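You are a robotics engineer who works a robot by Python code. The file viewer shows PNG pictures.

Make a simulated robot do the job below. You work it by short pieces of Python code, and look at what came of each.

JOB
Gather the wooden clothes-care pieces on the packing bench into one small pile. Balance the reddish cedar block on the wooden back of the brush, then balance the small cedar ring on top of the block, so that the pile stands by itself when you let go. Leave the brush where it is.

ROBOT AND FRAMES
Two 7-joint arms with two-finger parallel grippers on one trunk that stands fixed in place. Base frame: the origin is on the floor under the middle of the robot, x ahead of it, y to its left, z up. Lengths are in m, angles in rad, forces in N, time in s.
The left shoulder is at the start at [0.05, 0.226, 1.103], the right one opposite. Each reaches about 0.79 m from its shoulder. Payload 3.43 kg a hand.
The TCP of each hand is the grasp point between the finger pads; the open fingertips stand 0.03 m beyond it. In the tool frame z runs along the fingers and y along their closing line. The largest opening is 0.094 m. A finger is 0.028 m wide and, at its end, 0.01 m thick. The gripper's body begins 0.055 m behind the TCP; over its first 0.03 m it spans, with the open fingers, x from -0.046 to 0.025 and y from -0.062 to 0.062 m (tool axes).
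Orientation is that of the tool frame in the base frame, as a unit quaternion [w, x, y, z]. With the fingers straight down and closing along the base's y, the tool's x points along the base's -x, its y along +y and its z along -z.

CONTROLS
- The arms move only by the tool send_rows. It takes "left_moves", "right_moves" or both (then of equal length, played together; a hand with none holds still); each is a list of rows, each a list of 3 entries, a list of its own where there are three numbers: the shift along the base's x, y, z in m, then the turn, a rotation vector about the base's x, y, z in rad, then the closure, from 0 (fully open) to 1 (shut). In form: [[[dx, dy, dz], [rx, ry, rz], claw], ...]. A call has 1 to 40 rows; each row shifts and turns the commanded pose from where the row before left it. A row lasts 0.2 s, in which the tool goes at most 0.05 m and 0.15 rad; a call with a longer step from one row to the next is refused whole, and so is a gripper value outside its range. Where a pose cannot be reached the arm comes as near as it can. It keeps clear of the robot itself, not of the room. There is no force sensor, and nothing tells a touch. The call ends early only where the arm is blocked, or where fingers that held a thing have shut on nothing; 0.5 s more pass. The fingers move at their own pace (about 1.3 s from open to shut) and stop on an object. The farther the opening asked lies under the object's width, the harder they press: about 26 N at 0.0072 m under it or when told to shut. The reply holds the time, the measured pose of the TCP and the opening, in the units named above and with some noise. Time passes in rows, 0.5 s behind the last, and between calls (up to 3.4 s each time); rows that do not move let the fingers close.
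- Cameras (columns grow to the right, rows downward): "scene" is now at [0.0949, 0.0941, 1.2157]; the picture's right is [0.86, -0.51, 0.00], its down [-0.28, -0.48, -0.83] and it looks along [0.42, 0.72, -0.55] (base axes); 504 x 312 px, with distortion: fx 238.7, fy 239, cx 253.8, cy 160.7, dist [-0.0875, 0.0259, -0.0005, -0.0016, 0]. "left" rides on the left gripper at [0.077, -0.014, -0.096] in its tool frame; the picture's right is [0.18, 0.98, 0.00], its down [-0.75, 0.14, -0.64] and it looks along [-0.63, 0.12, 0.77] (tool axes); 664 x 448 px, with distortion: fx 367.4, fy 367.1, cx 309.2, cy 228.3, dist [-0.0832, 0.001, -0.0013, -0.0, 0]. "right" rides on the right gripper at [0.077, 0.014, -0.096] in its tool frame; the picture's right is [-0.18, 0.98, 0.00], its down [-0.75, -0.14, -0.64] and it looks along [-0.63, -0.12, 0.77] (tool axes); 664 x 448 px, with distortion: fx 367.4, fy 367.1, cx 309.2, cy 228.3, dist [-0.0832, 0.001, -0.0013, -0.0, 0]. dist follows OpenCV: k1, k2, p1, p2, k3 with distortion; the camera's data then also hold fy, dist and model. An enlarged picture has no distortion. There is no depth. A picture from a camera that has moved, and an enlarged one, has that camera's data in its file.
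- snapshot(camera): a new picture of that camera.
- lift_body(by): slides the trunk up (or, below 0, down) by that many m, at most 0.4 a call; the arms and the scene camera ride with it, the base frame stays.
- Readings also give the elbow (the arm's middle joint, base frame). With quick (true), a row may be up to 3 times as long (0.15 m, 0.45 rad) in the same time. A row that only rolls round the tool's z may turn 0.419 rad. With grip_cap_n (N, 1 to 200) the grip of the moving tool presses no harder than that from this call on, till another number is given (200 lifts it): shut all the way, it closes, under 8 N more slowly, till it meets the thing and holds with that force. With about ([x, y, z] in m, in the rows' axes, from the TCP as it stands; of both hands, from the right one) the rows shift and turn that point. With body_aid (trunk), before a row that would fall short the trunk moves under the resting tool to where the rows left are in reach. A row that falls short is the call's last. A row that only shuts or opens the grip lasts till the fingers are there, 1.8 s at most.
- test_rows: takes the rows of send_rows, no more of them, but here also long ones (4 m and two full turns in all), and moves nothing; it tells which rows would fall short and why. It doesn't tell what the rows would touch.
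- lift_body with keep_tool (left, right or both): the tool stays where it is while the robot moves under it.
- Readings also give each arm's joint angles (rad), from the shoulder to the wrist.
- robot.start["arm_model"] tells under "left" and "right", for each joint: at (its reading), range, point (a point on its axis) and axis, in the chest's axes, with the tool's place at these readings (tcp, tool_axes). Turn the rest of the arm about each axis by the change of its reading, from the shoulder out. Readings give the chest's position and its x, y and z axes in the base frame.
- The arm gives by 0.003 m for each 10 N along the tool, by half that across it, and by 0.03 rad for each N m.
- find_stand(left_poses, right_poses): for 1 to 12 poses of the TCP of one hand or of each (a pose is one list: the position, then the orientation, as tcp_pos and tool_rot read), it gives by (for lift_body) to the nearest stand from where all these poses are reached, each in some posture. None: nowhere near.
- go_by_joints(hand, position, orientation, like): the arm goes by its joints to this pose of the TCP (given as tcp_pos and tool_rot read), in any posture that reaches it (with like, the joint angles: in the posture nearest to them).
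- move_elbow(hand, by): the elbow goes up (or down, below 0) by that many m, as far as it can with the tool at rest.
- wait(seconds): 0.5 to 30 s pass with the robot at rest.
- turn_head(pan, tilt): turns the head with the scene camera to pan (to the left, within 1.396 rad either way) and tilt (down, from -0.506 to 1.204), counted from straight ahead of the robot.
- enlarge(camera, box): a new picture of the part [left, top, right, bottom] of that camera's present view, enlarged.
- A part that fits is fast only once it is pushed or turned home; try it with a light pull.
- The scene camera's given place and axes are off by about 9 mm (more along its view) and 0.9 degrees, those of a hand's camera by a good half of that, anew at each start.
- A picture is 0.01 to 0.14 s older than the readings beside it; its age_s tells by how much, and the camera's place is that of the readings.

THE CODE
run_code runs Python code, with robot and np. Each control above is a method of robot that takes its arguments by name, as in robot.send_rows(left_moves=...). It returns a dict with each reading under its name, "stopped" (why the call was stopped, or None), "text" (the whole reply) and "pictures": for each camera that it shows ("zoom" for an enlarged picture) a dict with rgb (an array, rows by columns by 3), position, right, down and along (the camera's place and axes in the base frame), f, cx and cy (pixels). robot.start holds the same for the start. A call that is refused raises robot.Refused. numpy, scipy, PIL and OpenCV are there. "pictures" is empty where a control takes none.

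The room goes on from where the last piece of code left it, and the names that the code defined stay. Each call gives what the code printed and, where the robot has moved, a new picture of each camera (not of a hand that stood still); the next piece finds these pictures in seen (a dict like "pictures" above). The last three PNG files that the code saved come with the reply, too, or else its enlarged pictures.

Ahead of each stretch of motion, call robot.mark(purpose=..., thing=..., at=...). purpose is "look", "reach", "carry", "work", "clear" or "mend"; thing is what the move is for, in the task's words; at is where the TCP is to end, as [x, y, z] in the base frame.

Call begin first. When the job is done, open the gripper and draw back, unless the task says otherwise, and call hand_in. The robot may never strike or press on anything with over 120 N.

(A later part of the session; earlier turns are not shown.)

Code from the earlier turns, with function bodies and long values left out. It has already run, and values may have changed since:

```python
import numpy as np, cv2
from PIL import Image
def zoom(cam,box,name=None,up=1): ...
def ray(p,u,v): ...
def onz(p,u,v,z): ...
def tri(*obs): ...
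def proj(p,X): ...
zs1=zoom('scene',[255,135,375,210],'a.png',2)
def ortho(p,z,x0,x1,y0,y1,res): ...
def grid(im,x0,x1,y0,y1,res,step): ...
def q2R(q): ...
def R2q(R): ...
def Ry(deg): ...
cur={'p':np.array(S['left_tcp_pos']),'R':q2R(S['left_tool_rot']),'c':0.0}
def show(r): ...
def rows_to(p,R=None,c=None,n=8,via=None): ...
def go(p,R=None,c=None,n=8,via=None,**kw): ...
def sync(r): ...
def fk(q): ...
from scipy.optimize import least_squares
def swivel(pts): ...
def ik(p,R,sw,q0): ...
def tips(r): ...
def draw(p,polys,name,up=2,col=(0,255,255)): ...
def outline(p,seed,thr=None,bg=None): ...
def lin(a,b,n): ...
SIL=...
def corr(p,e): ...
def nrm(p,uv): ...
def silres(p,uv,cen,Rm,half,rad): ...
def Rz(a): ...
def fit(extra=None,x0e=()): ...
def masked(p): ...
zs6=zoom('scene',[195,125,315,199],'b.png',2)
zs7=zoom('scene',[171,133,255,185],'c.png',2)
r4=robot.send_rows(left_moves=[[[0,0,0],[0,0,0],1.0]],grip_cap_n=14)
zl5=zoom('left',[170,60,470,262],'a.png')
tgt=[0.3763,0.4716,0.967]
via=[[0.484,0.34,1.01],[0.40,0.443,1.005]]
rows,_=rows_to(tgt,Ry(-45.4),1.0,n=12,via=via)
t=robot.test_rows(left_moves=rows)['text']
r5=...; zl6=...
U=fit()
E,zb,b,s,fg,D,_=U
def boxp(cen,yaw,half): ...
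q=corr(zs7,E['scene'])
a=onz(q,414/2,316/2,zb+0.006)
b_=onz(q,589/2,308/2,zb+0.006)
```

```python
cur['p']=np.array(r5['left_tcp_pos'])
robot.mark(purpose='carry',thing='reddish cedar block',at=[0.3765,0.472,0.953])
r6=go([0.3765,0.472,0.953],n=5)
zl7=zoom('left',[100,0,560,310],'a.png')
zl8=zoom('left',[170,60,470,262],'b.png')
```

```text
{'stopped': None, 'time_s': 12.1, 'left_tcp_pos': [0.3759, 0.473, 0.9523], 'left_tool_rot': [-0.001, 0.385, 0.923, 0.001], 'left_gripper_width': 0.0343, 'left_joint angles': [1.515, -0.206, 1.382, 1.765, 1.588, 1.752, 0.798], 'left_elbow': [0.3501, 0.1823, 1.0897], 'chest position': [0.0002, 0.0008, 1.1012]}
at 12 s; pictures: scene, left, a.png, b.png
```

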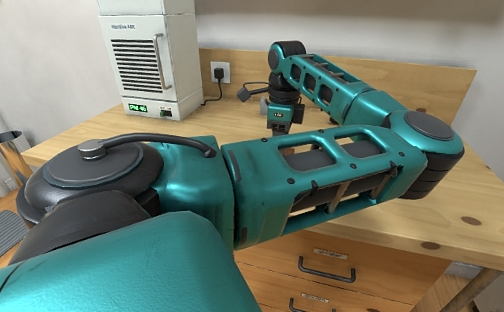

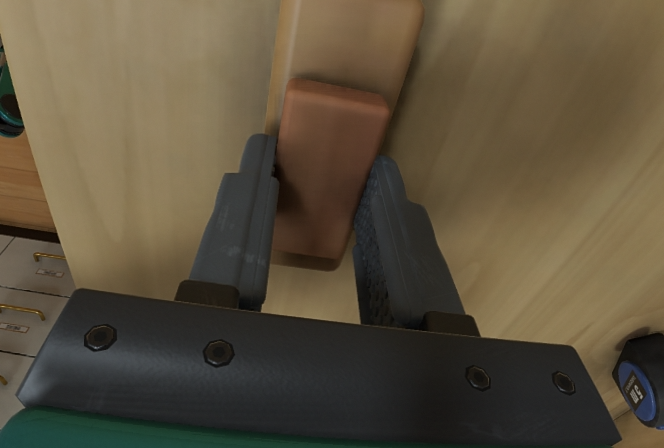

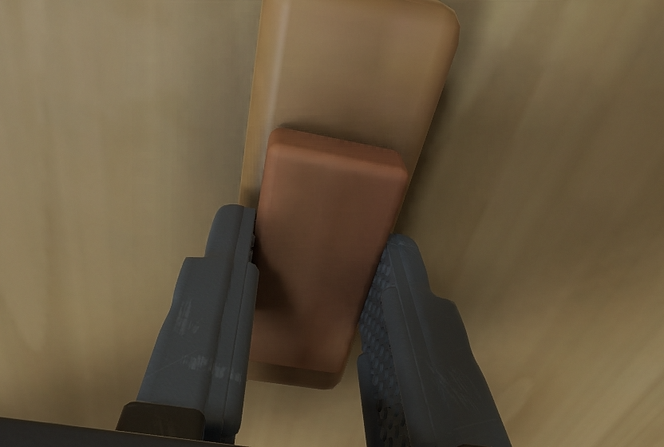

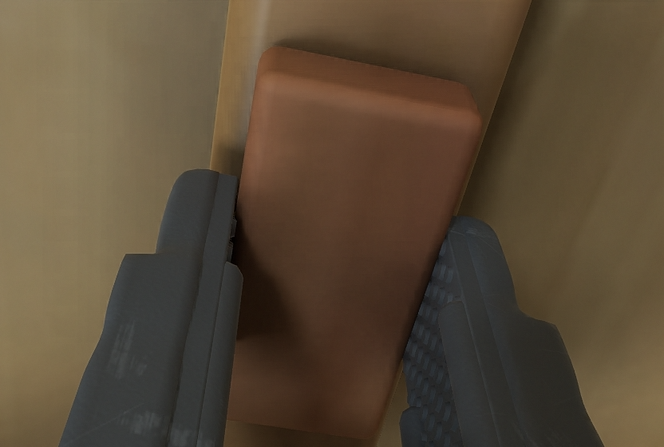

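```python
P6=dict(seen)
SIL.append(('brs','left',zl7,np.array([(261,5),(255,60),(247,135),(240,200),(441,2),(455,13),(460,30),(456,50),(430,122),(403,204),(352,343),(338,380),(325,389),(290,386),(255,380)]),'p6'))
U=fit();E,zb,b,s,fg,D,_=U
print('gap',r6['left_tcp_pos'][2]-(0.9143-zb)-s[7])
za=zoom('left',[260,45,410,146],'a.png')
zb_=zoom('left',[250,205,380,293],'b.png')
Image.fromarray(np.clip(128+3*(zl8['rgb'].astype(int)-zl5['rgb']),0,255).astype('u1')).save('c.png')
```

```text
cost 36.95409960576378 534
E {'scene': array([-0.0039, -0.0005, -0.0324, -0.0095, -0.0107, -0.0185]), 'left': array([-0.0036, -0.0012,  0.0022, -0.0076,  0.0011, -0.0052]), 'right': array([-0.0033,  0.001 , -0.0007, -0.0001,  0.001 , -0.0004])} 
   +- {'scene': array([0.0037, 0.0037, 0.0021, 0.0063, 0.0063, 0.0035]), 'left': array([0.0004, 0.0006, 0.0011, 0.0026, 0.0023, 0.0026]), 'right': array([0.0006, 0.0008, 0.0013, 0.0037, 0.0029, 0.0024])}
zb 0.8793516661119563 
   +- 0.0010281819821506013
blk [0.4812 0.3393 2.3529 0.0702 0.0351 0.0165 0.0032] 
   +- [0.0005 0.0004 0.004  0.0004 0.0003 0.0006 0.0006]
brs [0.375  0.4739 2.3475 0.1296 0.0478 0.0186 0.0077 0.9185] 
   +- [0.0006 0.0004 0.0043 0.0006 0.0004 0.001  0.0008 0.0012]
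fg [0.0135 0.0008 0.03  ] 
   +- [0.0002 0.0003 0.0007]
xe [] 
   +- []
gap -0.0011766437184904666
at 12 s; pictures: a.png, b.png, c.png
```

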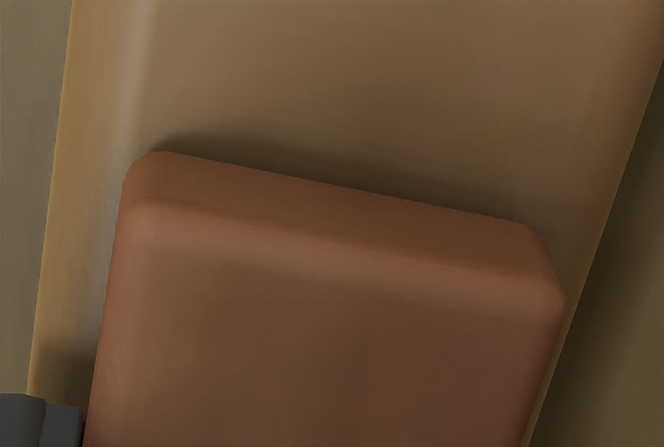

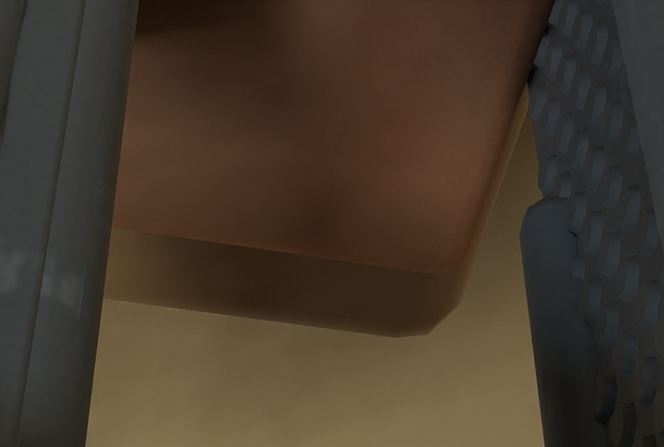

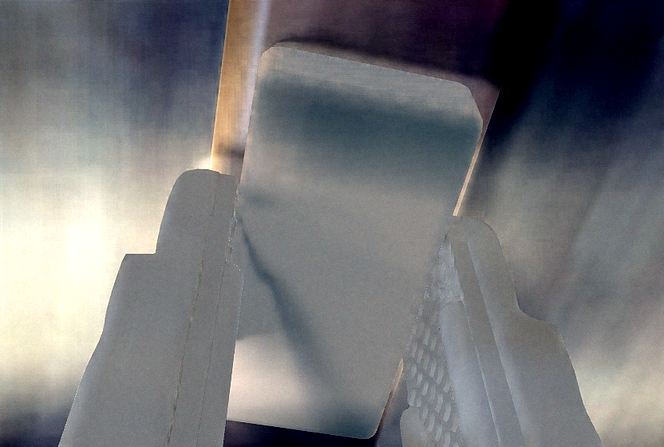

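```python
q=corr(zs7,E['scene'])
a=onz(q,414/2,316/2,zb+0.006);b_=onz(q,589/2,308/2,zb+0.006);ring=(a+b_)/2;print(ring)
cur['p']=np.array(r6['left_tcp_pos']);cur['c']=0.36
tgt=[ring[0],ring[1],0.95];via=[[0.376,0.473,1.03],[ring[0],ring[1],1.02]]
rows,_=rows_to(tgt,None,0.36,n=12,via=via)
t=robot.test_rows(left_moves=rows+[[[0,0,-0.04],[0,0,0],0.36]])['text'];print(t)
if t.startswith('every row'):
    robot.mark(purpose='clear',thing='reddish cedar block',at=r6['left_tcp_pos'])
    r7=robot.send_rows(left_moves=[[[0,0,0],[0,0,0],0.36]]);show(r7)
    zl9=zoom('left',[170,60,470,262],'a.png')
    robot.mark(purpose='reach',thing='small cedar ring',at=[float(ring[0]),float(ring[1]),0.912])
    r8=go(tgt,None,0.36,n=12,via=via)
    zl10=zoom('left',[200,50,440,212],'b.png')
    zs9=zoom('scene',[185,115,315,195],'c.png',2)
```

```text
[0.2418 0.5819 0.8854]
every row is in reach
{'stopped': None, 'time_s': 12.9, 'left_tcp_pos': [0.376, 0.4729, 0.9523], 'left_tool_rot': [-0.001, 0.385, 0.923, 0.001], 'left_gripper_width': 0.0601, 'left_joint angles': [1.515, -0.206, 1.382, 1.765, 1.588, 1.752, 0.798], 'left_elbow': [0.3501, 0.1823, 1.0897], 'chest position': [0.0002, 0.0008, 1.1012]}
{'stopped': None, 'time_s': 15.8, 'left_tcp_pos': [0.2413, 0.5793, 0.95], 'left_tool_rot': [0.001, 0.384, 0.923, -0.002], 'left_gripper_width': 0.0601, 'left_joint angles': [1.674, 0.192, 1.515, 1.792, 1.464, 1.585, 0.363], 'left_elbow': [0.3442, 0.3035, 1.1337], 'chest position': [0.0002, 0.0008, 1.1011]}
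at 16 s; pictures: scene, left, a.png, b.png, c.png
```

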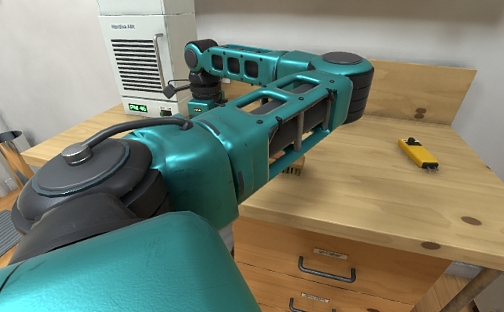

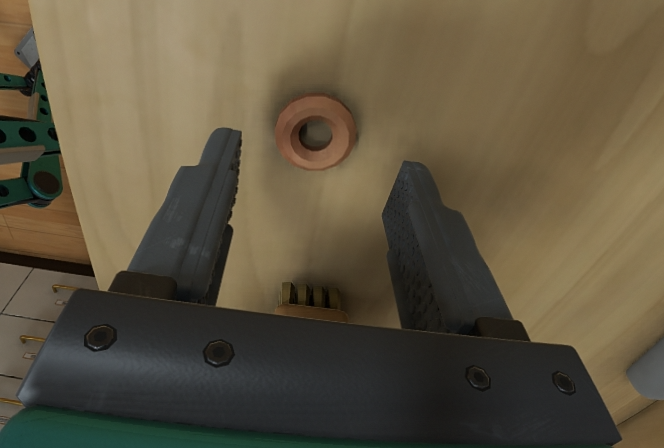

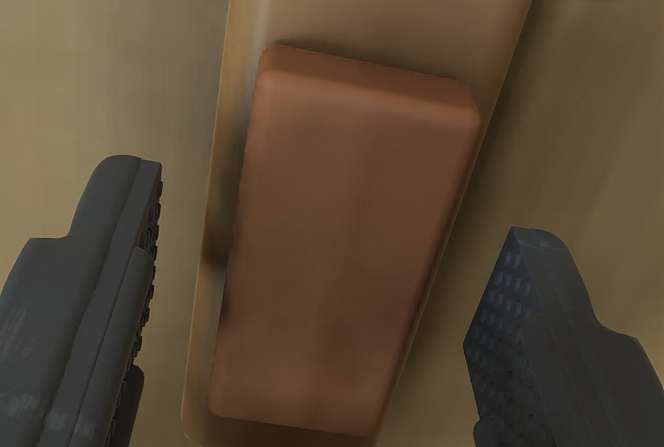

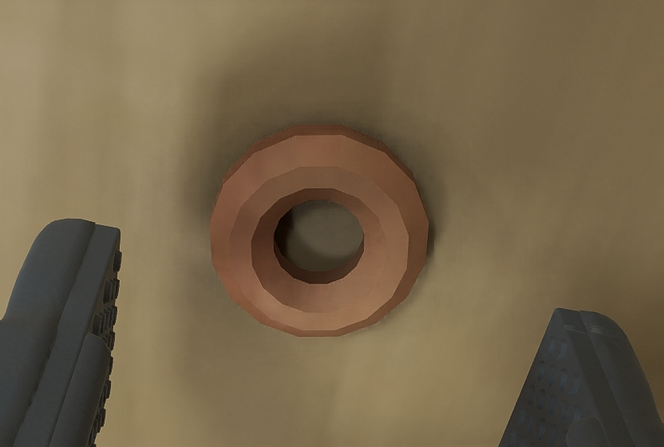

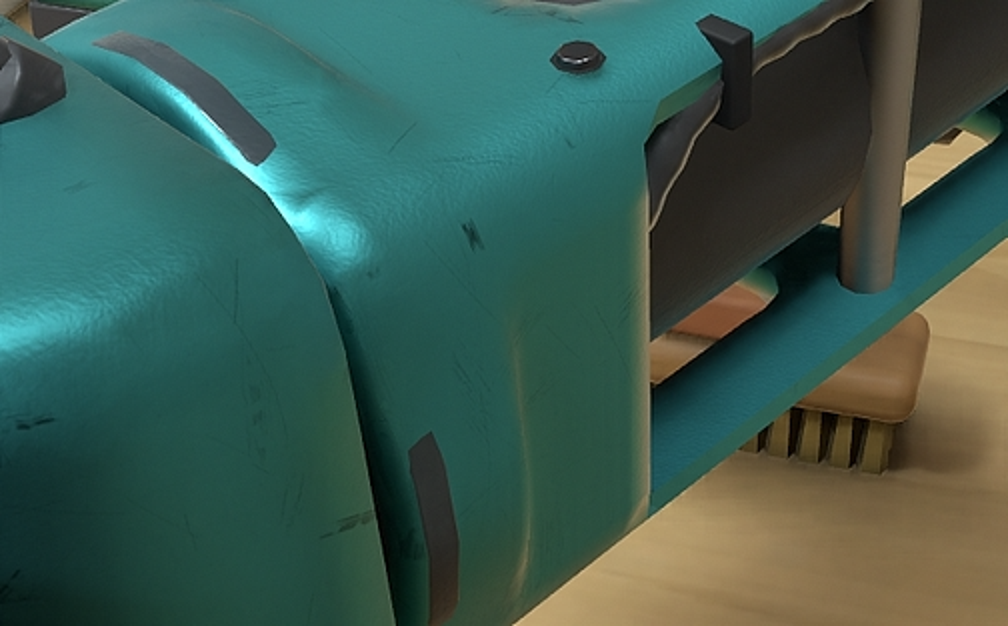

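```python
P8=dict(seen)
q9=corr(zl9,E['left'])
c=np.array([(276,43),(360,60),(458,80),(470,88),(481,115),(480,130),(378,424),(366,436),(300,427),(220,416),(209,403),(232,240),(258,62),(264,48)])
so=least_squares(lambda x:silres(q9,c,x[:3],Rz(x[3]),b[3:6]/2,b[6])*1e3,[0.375,0.474,0.926,2.35]);print(so.x,so.fun, 'top',so.x[2]+b[5]/2)
blk2=so.x
ql=corr(zl10,E['left']);qs=corr(zs7,E['scene'])
ol=np.array([(210,240),(213,208),(226,175),(250,147),(283,129),(316,124),(350,128),(385,147),(412,175),(427,210),(428,245),(420,277),(398,305),(368,326),(333,336),(299,335),(266,323),(237,302),(218,273)])
os_=np.array([(414,316),(420,294),(440,273),(470,258),(505,253),(545,259),(577,279),(589,308),(583,335),(557,358),(520,369),(480,371),(445,362),(420,342)])/2-0.25
def torres(q,uv,x):
    th=np.linspace(0,2*np.pi,720);C=np.c_[x[0]+x[3]*np.cos(th),x[1]+x[3]*np.sin(th),np.full(720,x[2])]
    o=[]
    for u,v in uv:
        p0,d=ray(q,u,v);o.append(np.linalg.norm(np.cross(C-p0,d),axis=1).min()-x[4])
    return np.array(o)
il=np.array([(274,240),(364,232),(320,199),(318,272)])
so=least_squares(lambda x:np.r_[torres(ql,ol,x),torres(qs,os_,x),torres(ql,il,x)]*1e3,[0.242,0.582,0.886,0.013,0.006]);print(so.x,so.fun.round(2));ringfit=so.x
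```

```text
[0.3758 0.4734 0.9249 2.351 ] [ 0.085  -0.086  -0.1598  0.1245  0.0564 -0.0944 -0.154   0.0974 -0.0065
  0.0362 -0.1474 -0.0829 -0.0085  0.1461] top 0.933155788959517
[0.2403 0.5796 0.8869 0.0133 0.0057] [-0.   -0.01  0.25  0.5   0.54  0.35  0.27 -0.17 -0.25 -0.27 -0.35 -0.06
 -0.31 -0.3  -0.32 -0.31 -0.37 -0.11 -0.04 -0.57 -0.28 -0.02  0.41  0.45
  0.43  0.54  0.61  0.8   0.35 -0.36 -0.5  -0.51 -0.35 -0.38 -0.   -0.1
  0.45]
at 16 s; pictures: none, as the robot has not moved
```

```python
cur['p']=np.array(r8['left_tcp_pos'])
robot.mark(purpose='reach',thing='small cedar ring',at=[0.2403,0.5796,0.9115])
r9=go([0.2403,0.5796,0.9115],None,0.42,n=7)
zl11=zoom('left',[200,80,440,242],'a.png')
if np.linalg.norm(np.array(r9['left_tcp_pos'])-[0.2403,0.5796,0.9115])<0.0035:
    r10=robot.send_rows(left_moves=[[[0,0,0],[0,0,0],1.0]],grip_cap_n=10);show(r10);cur['c']=1.0
    zl12=zoom('left',[200,80,440,242],'b.png')
```

```text
{'stopped': None, 'time_s': 17.5, 'left_tcp_pos': [0.2401, 0.5791, 0.9126], 'left_tool_rot': [0.001, 0.384, 0.923, -0.002], 'left_gripper_width': 0.0544, 'left_joint angles': [1.618, 0.197, 1.6, 1.805, 1.534, 1.525, 0.351], 'left_elbow': [0.3418, 0.3029, 1.1154], 'chest position': [0.0002, 0.0008, 1.1011]}
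{'stopped': None, 'time_s': 18.9, 'left_tcp_pos': [0.2396, 0.5792, 0.9129], 'left_tool_rot': [0.001, 0.384, 0.923, -0.002], 'left_gripper_width': 0.0374, 'left_joint angles': [1.618, 0.195, 1.599, 1.805, 1.532, 1.525, 0.351], 'left_elbow': [0.3434, 0.3075, 1.116], 'chest position': [0.0002, 0.0008, 1.1012]}
at 19 s; pictures: scene, left, a.png, b.png
```

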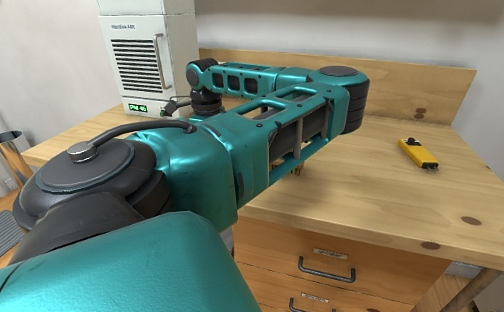

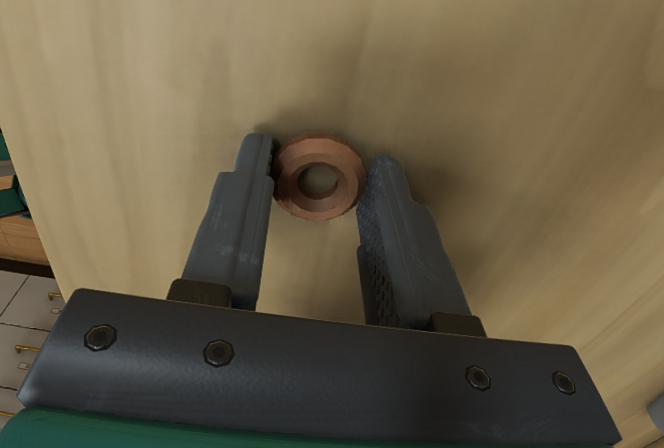

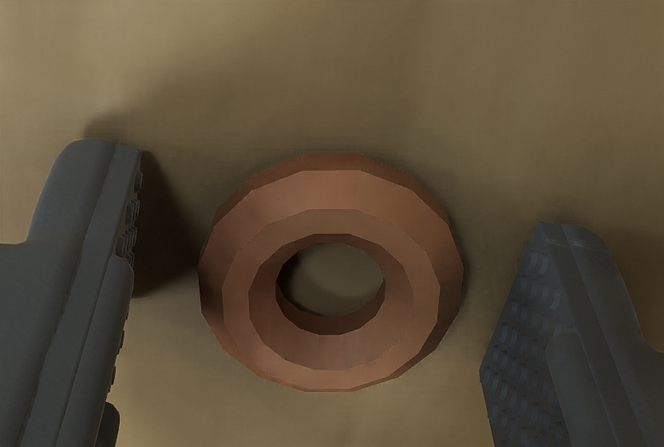

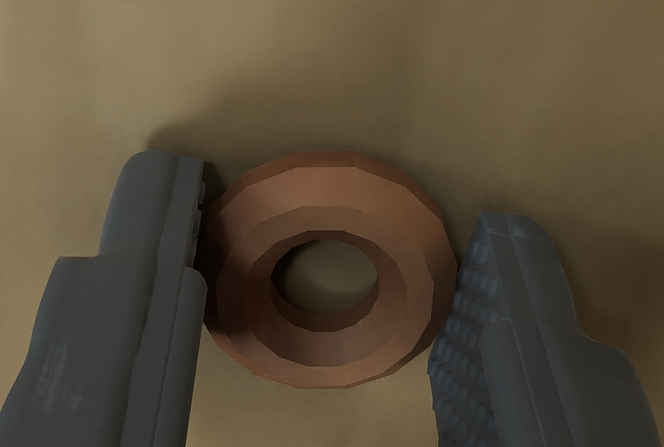

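```python
q=corr(zl12,E['left'])
o12=np.array([(212,210),(240,180),(275,158),(315,151),(355,152),(405,170),(440,203),(455,245),(428,347),(392,373),(347,388),(298,388),(252,372),(218,342),(271,277),(378,275),(325,238),(325,313)])
so=least_squares(lambda x:torres(q,o12,np.r_[x,ringfit[3:]])*1e3,ringfit[:3]);off=so.x-r10['left_tcp_pos'];print(so.x,off)
cur['p']=np.array(r10['left_tcp_pos'])
tgt=np.array([blk2[0]-off[0],blk2[1]-off[1],0.9332+0.9129-zb+0.0005]);print(tgt)
via=[[0.24,0.579,1.03],[tgt[0],tgt[1],1.035]]
rows,(p,R,c)=rows_to(tgt+[0,0,0.006],None,1.0,n=13,via=via)
rows[-1][0][2]-=0.002
rows+=[[[0,0,-0.0027],[0,0,0],1.0],[[0,0,-0.0013],[0,0,0],1.0]]
t=robot.test_rows(left_moves=rows)['text'];print(t)
if t.startswith('every row'):
    robot.mark(purpose='carry',thing='small cedar ring',at=tgt.tolist())
    r11=robot.send_rows(left_moves=rows);show(r11)
    zl13=zoom('left',[200,80,440,242],'a.png')
    zl14=zoom('left',[170,60,470,262],'b.png')
```

```text
[0.2393 0.5791 0.8875] [-0.0003 -0.0001 -0.0254]
[0.376  0.4734 0.9672]
every row is in reach
{'stopped': None, 'time_s': 22.2, 'left_tcp_pos': [0.3771, 0.4742, 0.9666], 'left_tool_rot': [0.001, 0.384, 0.923, -0.001], 'left_gripper_width': 0.0374, 'left_joint angles': [1.644, -0.206, 1.475, 1.745, 1.48, 1.669, 0.805], 'left_elbow': [0.3503, 0.1847, 1.1285], 'chest position': [0.0, 0.0007, 1.1012]}
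at 22 s; pictures: scene, left, a.png, b.png
```

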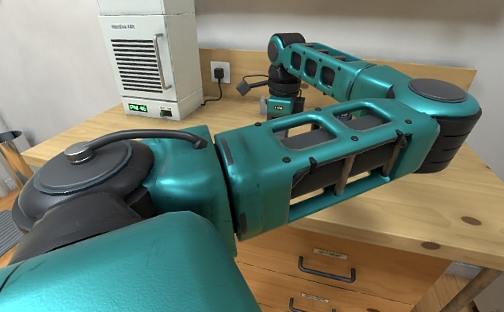

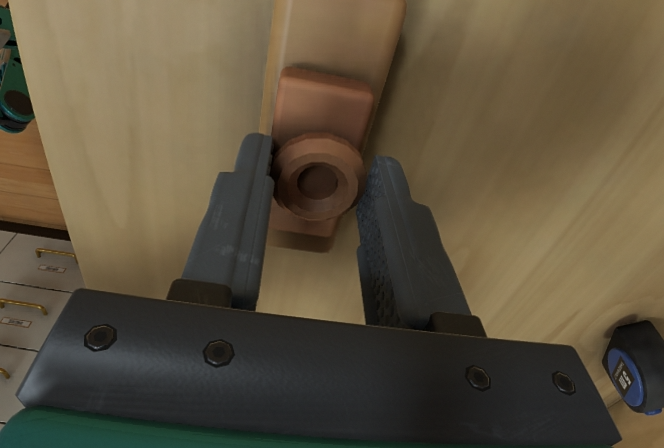

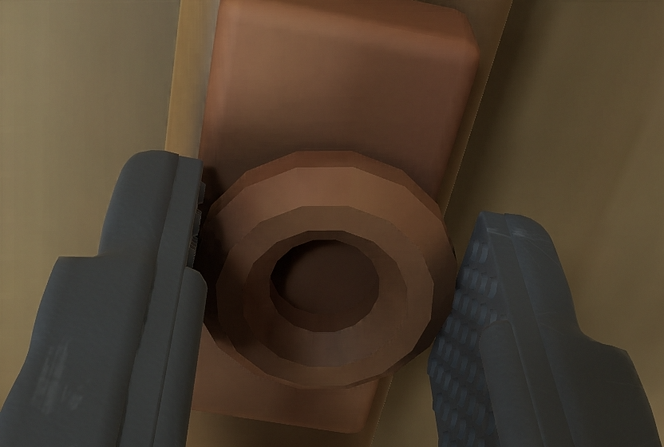

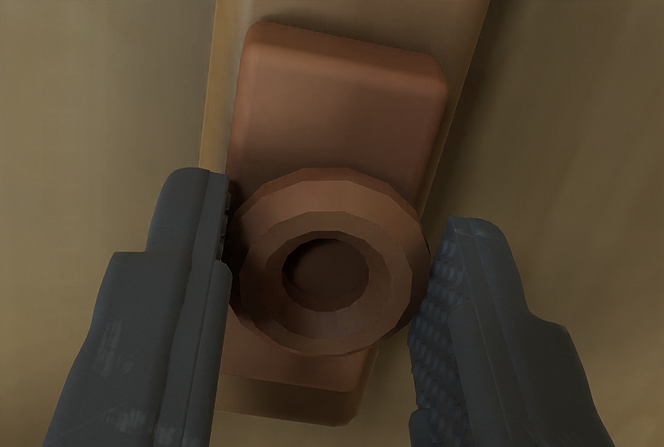

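```python
cur['p']=np.array(r11['left_tcp_pos']);cur['c']=0.3
tgt=[0.345,0.505,1.13];via=[[0.377,0.474,1.07]]
rows,_=rows_to(tgt,None,0.0,n=10,via=via)
t=robot.test_rows(left_moves=rows)['text'];print(t)
if t.startswith('every row'):
    robot.mark(purpose='clear',thing='small cedar ring',at=tgt)
    r12=robot.send_rows(left_moves=[[[0,0,0],[0,0,0],0.3]]);show(r12)
    zoom('left',[170,60,470,262],'a.png')
    if r12['left_gripper_width']>0.05:
        r13=go(tgt,None,0.0,n=10,via=via)
        zl15=zoom('left',[210,30,430,180],'b.png')
        zs10=zoom('scene',[235,125,335,190],'c.png',2)
```

```text
every row is in reach
{'stopped': None, 'time_s': 23.0, 'left_tcp_pos': [0.3777, 0.4761, 0.9655], 'left_tool_rot': [0.001, 0.384, 0.923, -0.001], 'left_gripper_width': 0.0652, 'left_joint angles': [1.642, -0.208, 1.477, 1.747, 1.482, 1.667, 0.803], 'left_elbow': [0.3506, 0.1834, 1.1248], 'chest position': [0.0002, 0.0008, 1.1011]}
{'stopped': None, 'time_s': 25.3, 'left_tcp_pos': [0.3434, 0.5052, 1.1316], 'left_tool_rot': [0.002, 0.384, 0.923, -0.001], 'left_gripper_width': 0.0937, 'left_joint angles': [2.079, -0.084, 1.415, 1.52, 1.066, 1.775, 0.822], 'left_elbow': [0.3177, 0.2205, 1.2537], 'chest position': [0.0001, 0.0007, 1.1009]}
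at 25 s; pictures: scene, left, a.png, b.png, c.png
```

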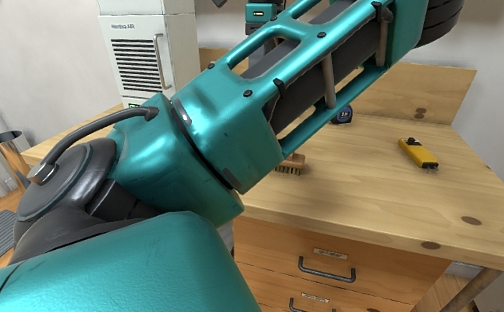

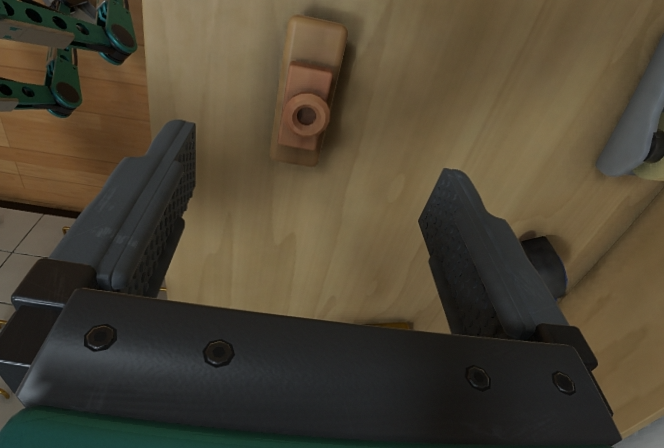

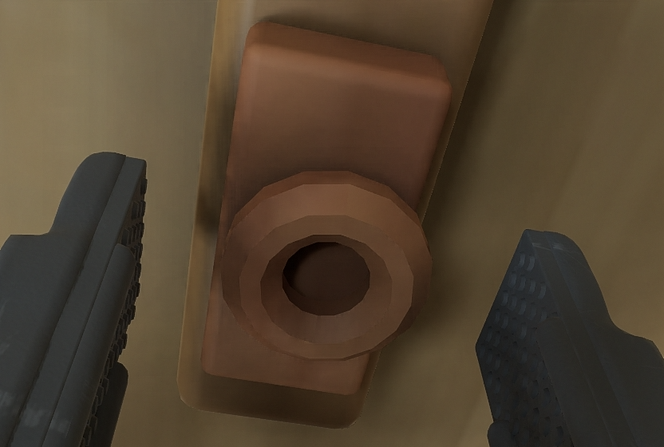

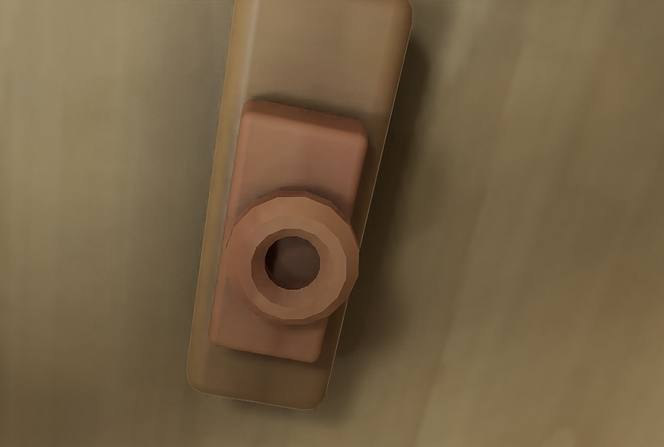

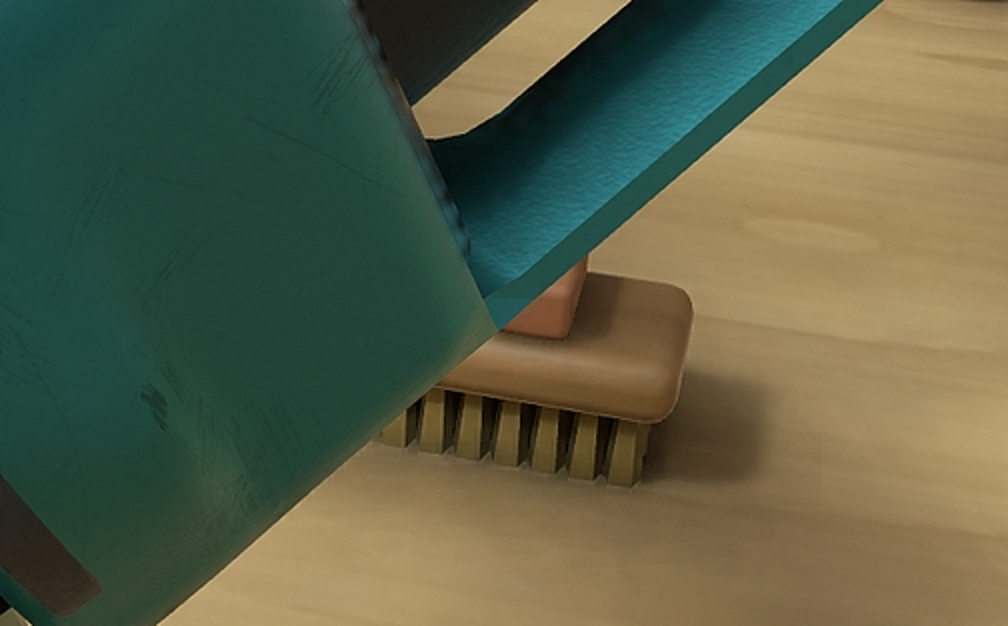

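```python
zl16=zoom('left',[210,30,430,180],'a.png')
g=lambda p:cv2.cvtColor(p['rgb'],cv2.COLOR_RGB2GRAY).astype('f4')[80:380,190:390]
print('shift px',cv2.phaseCorrelate(g(zl15),g(zl16)))
print('brush corner now/before',onz(corr(zs10,E['scene']),632/2,487/2,zb),onz(corr(zs1,E['scene']),357/2,337/2,zb))
print('ring',onz(corr(zl16,E['left']),292,262,0.94),'block',blk2[:2],'brush',s[:2])
```

```text
shift px ((0.033393207638809486, -0.01884996425886243), 0.984854834429423)
brush corner now/before [0.4023 0.42   0.8794] [0.4017 0.4206 0.8794]
ring [0.3794 0.4736 0.94  ] block [0.3758 0.4734] brush [0.375  0.4739]
at 25 s; pictures: a.png
```

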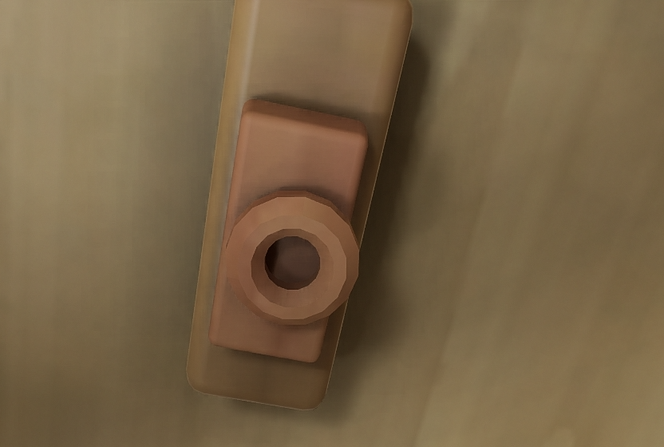

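Request:
hand_in()

```text
Handed in.
```

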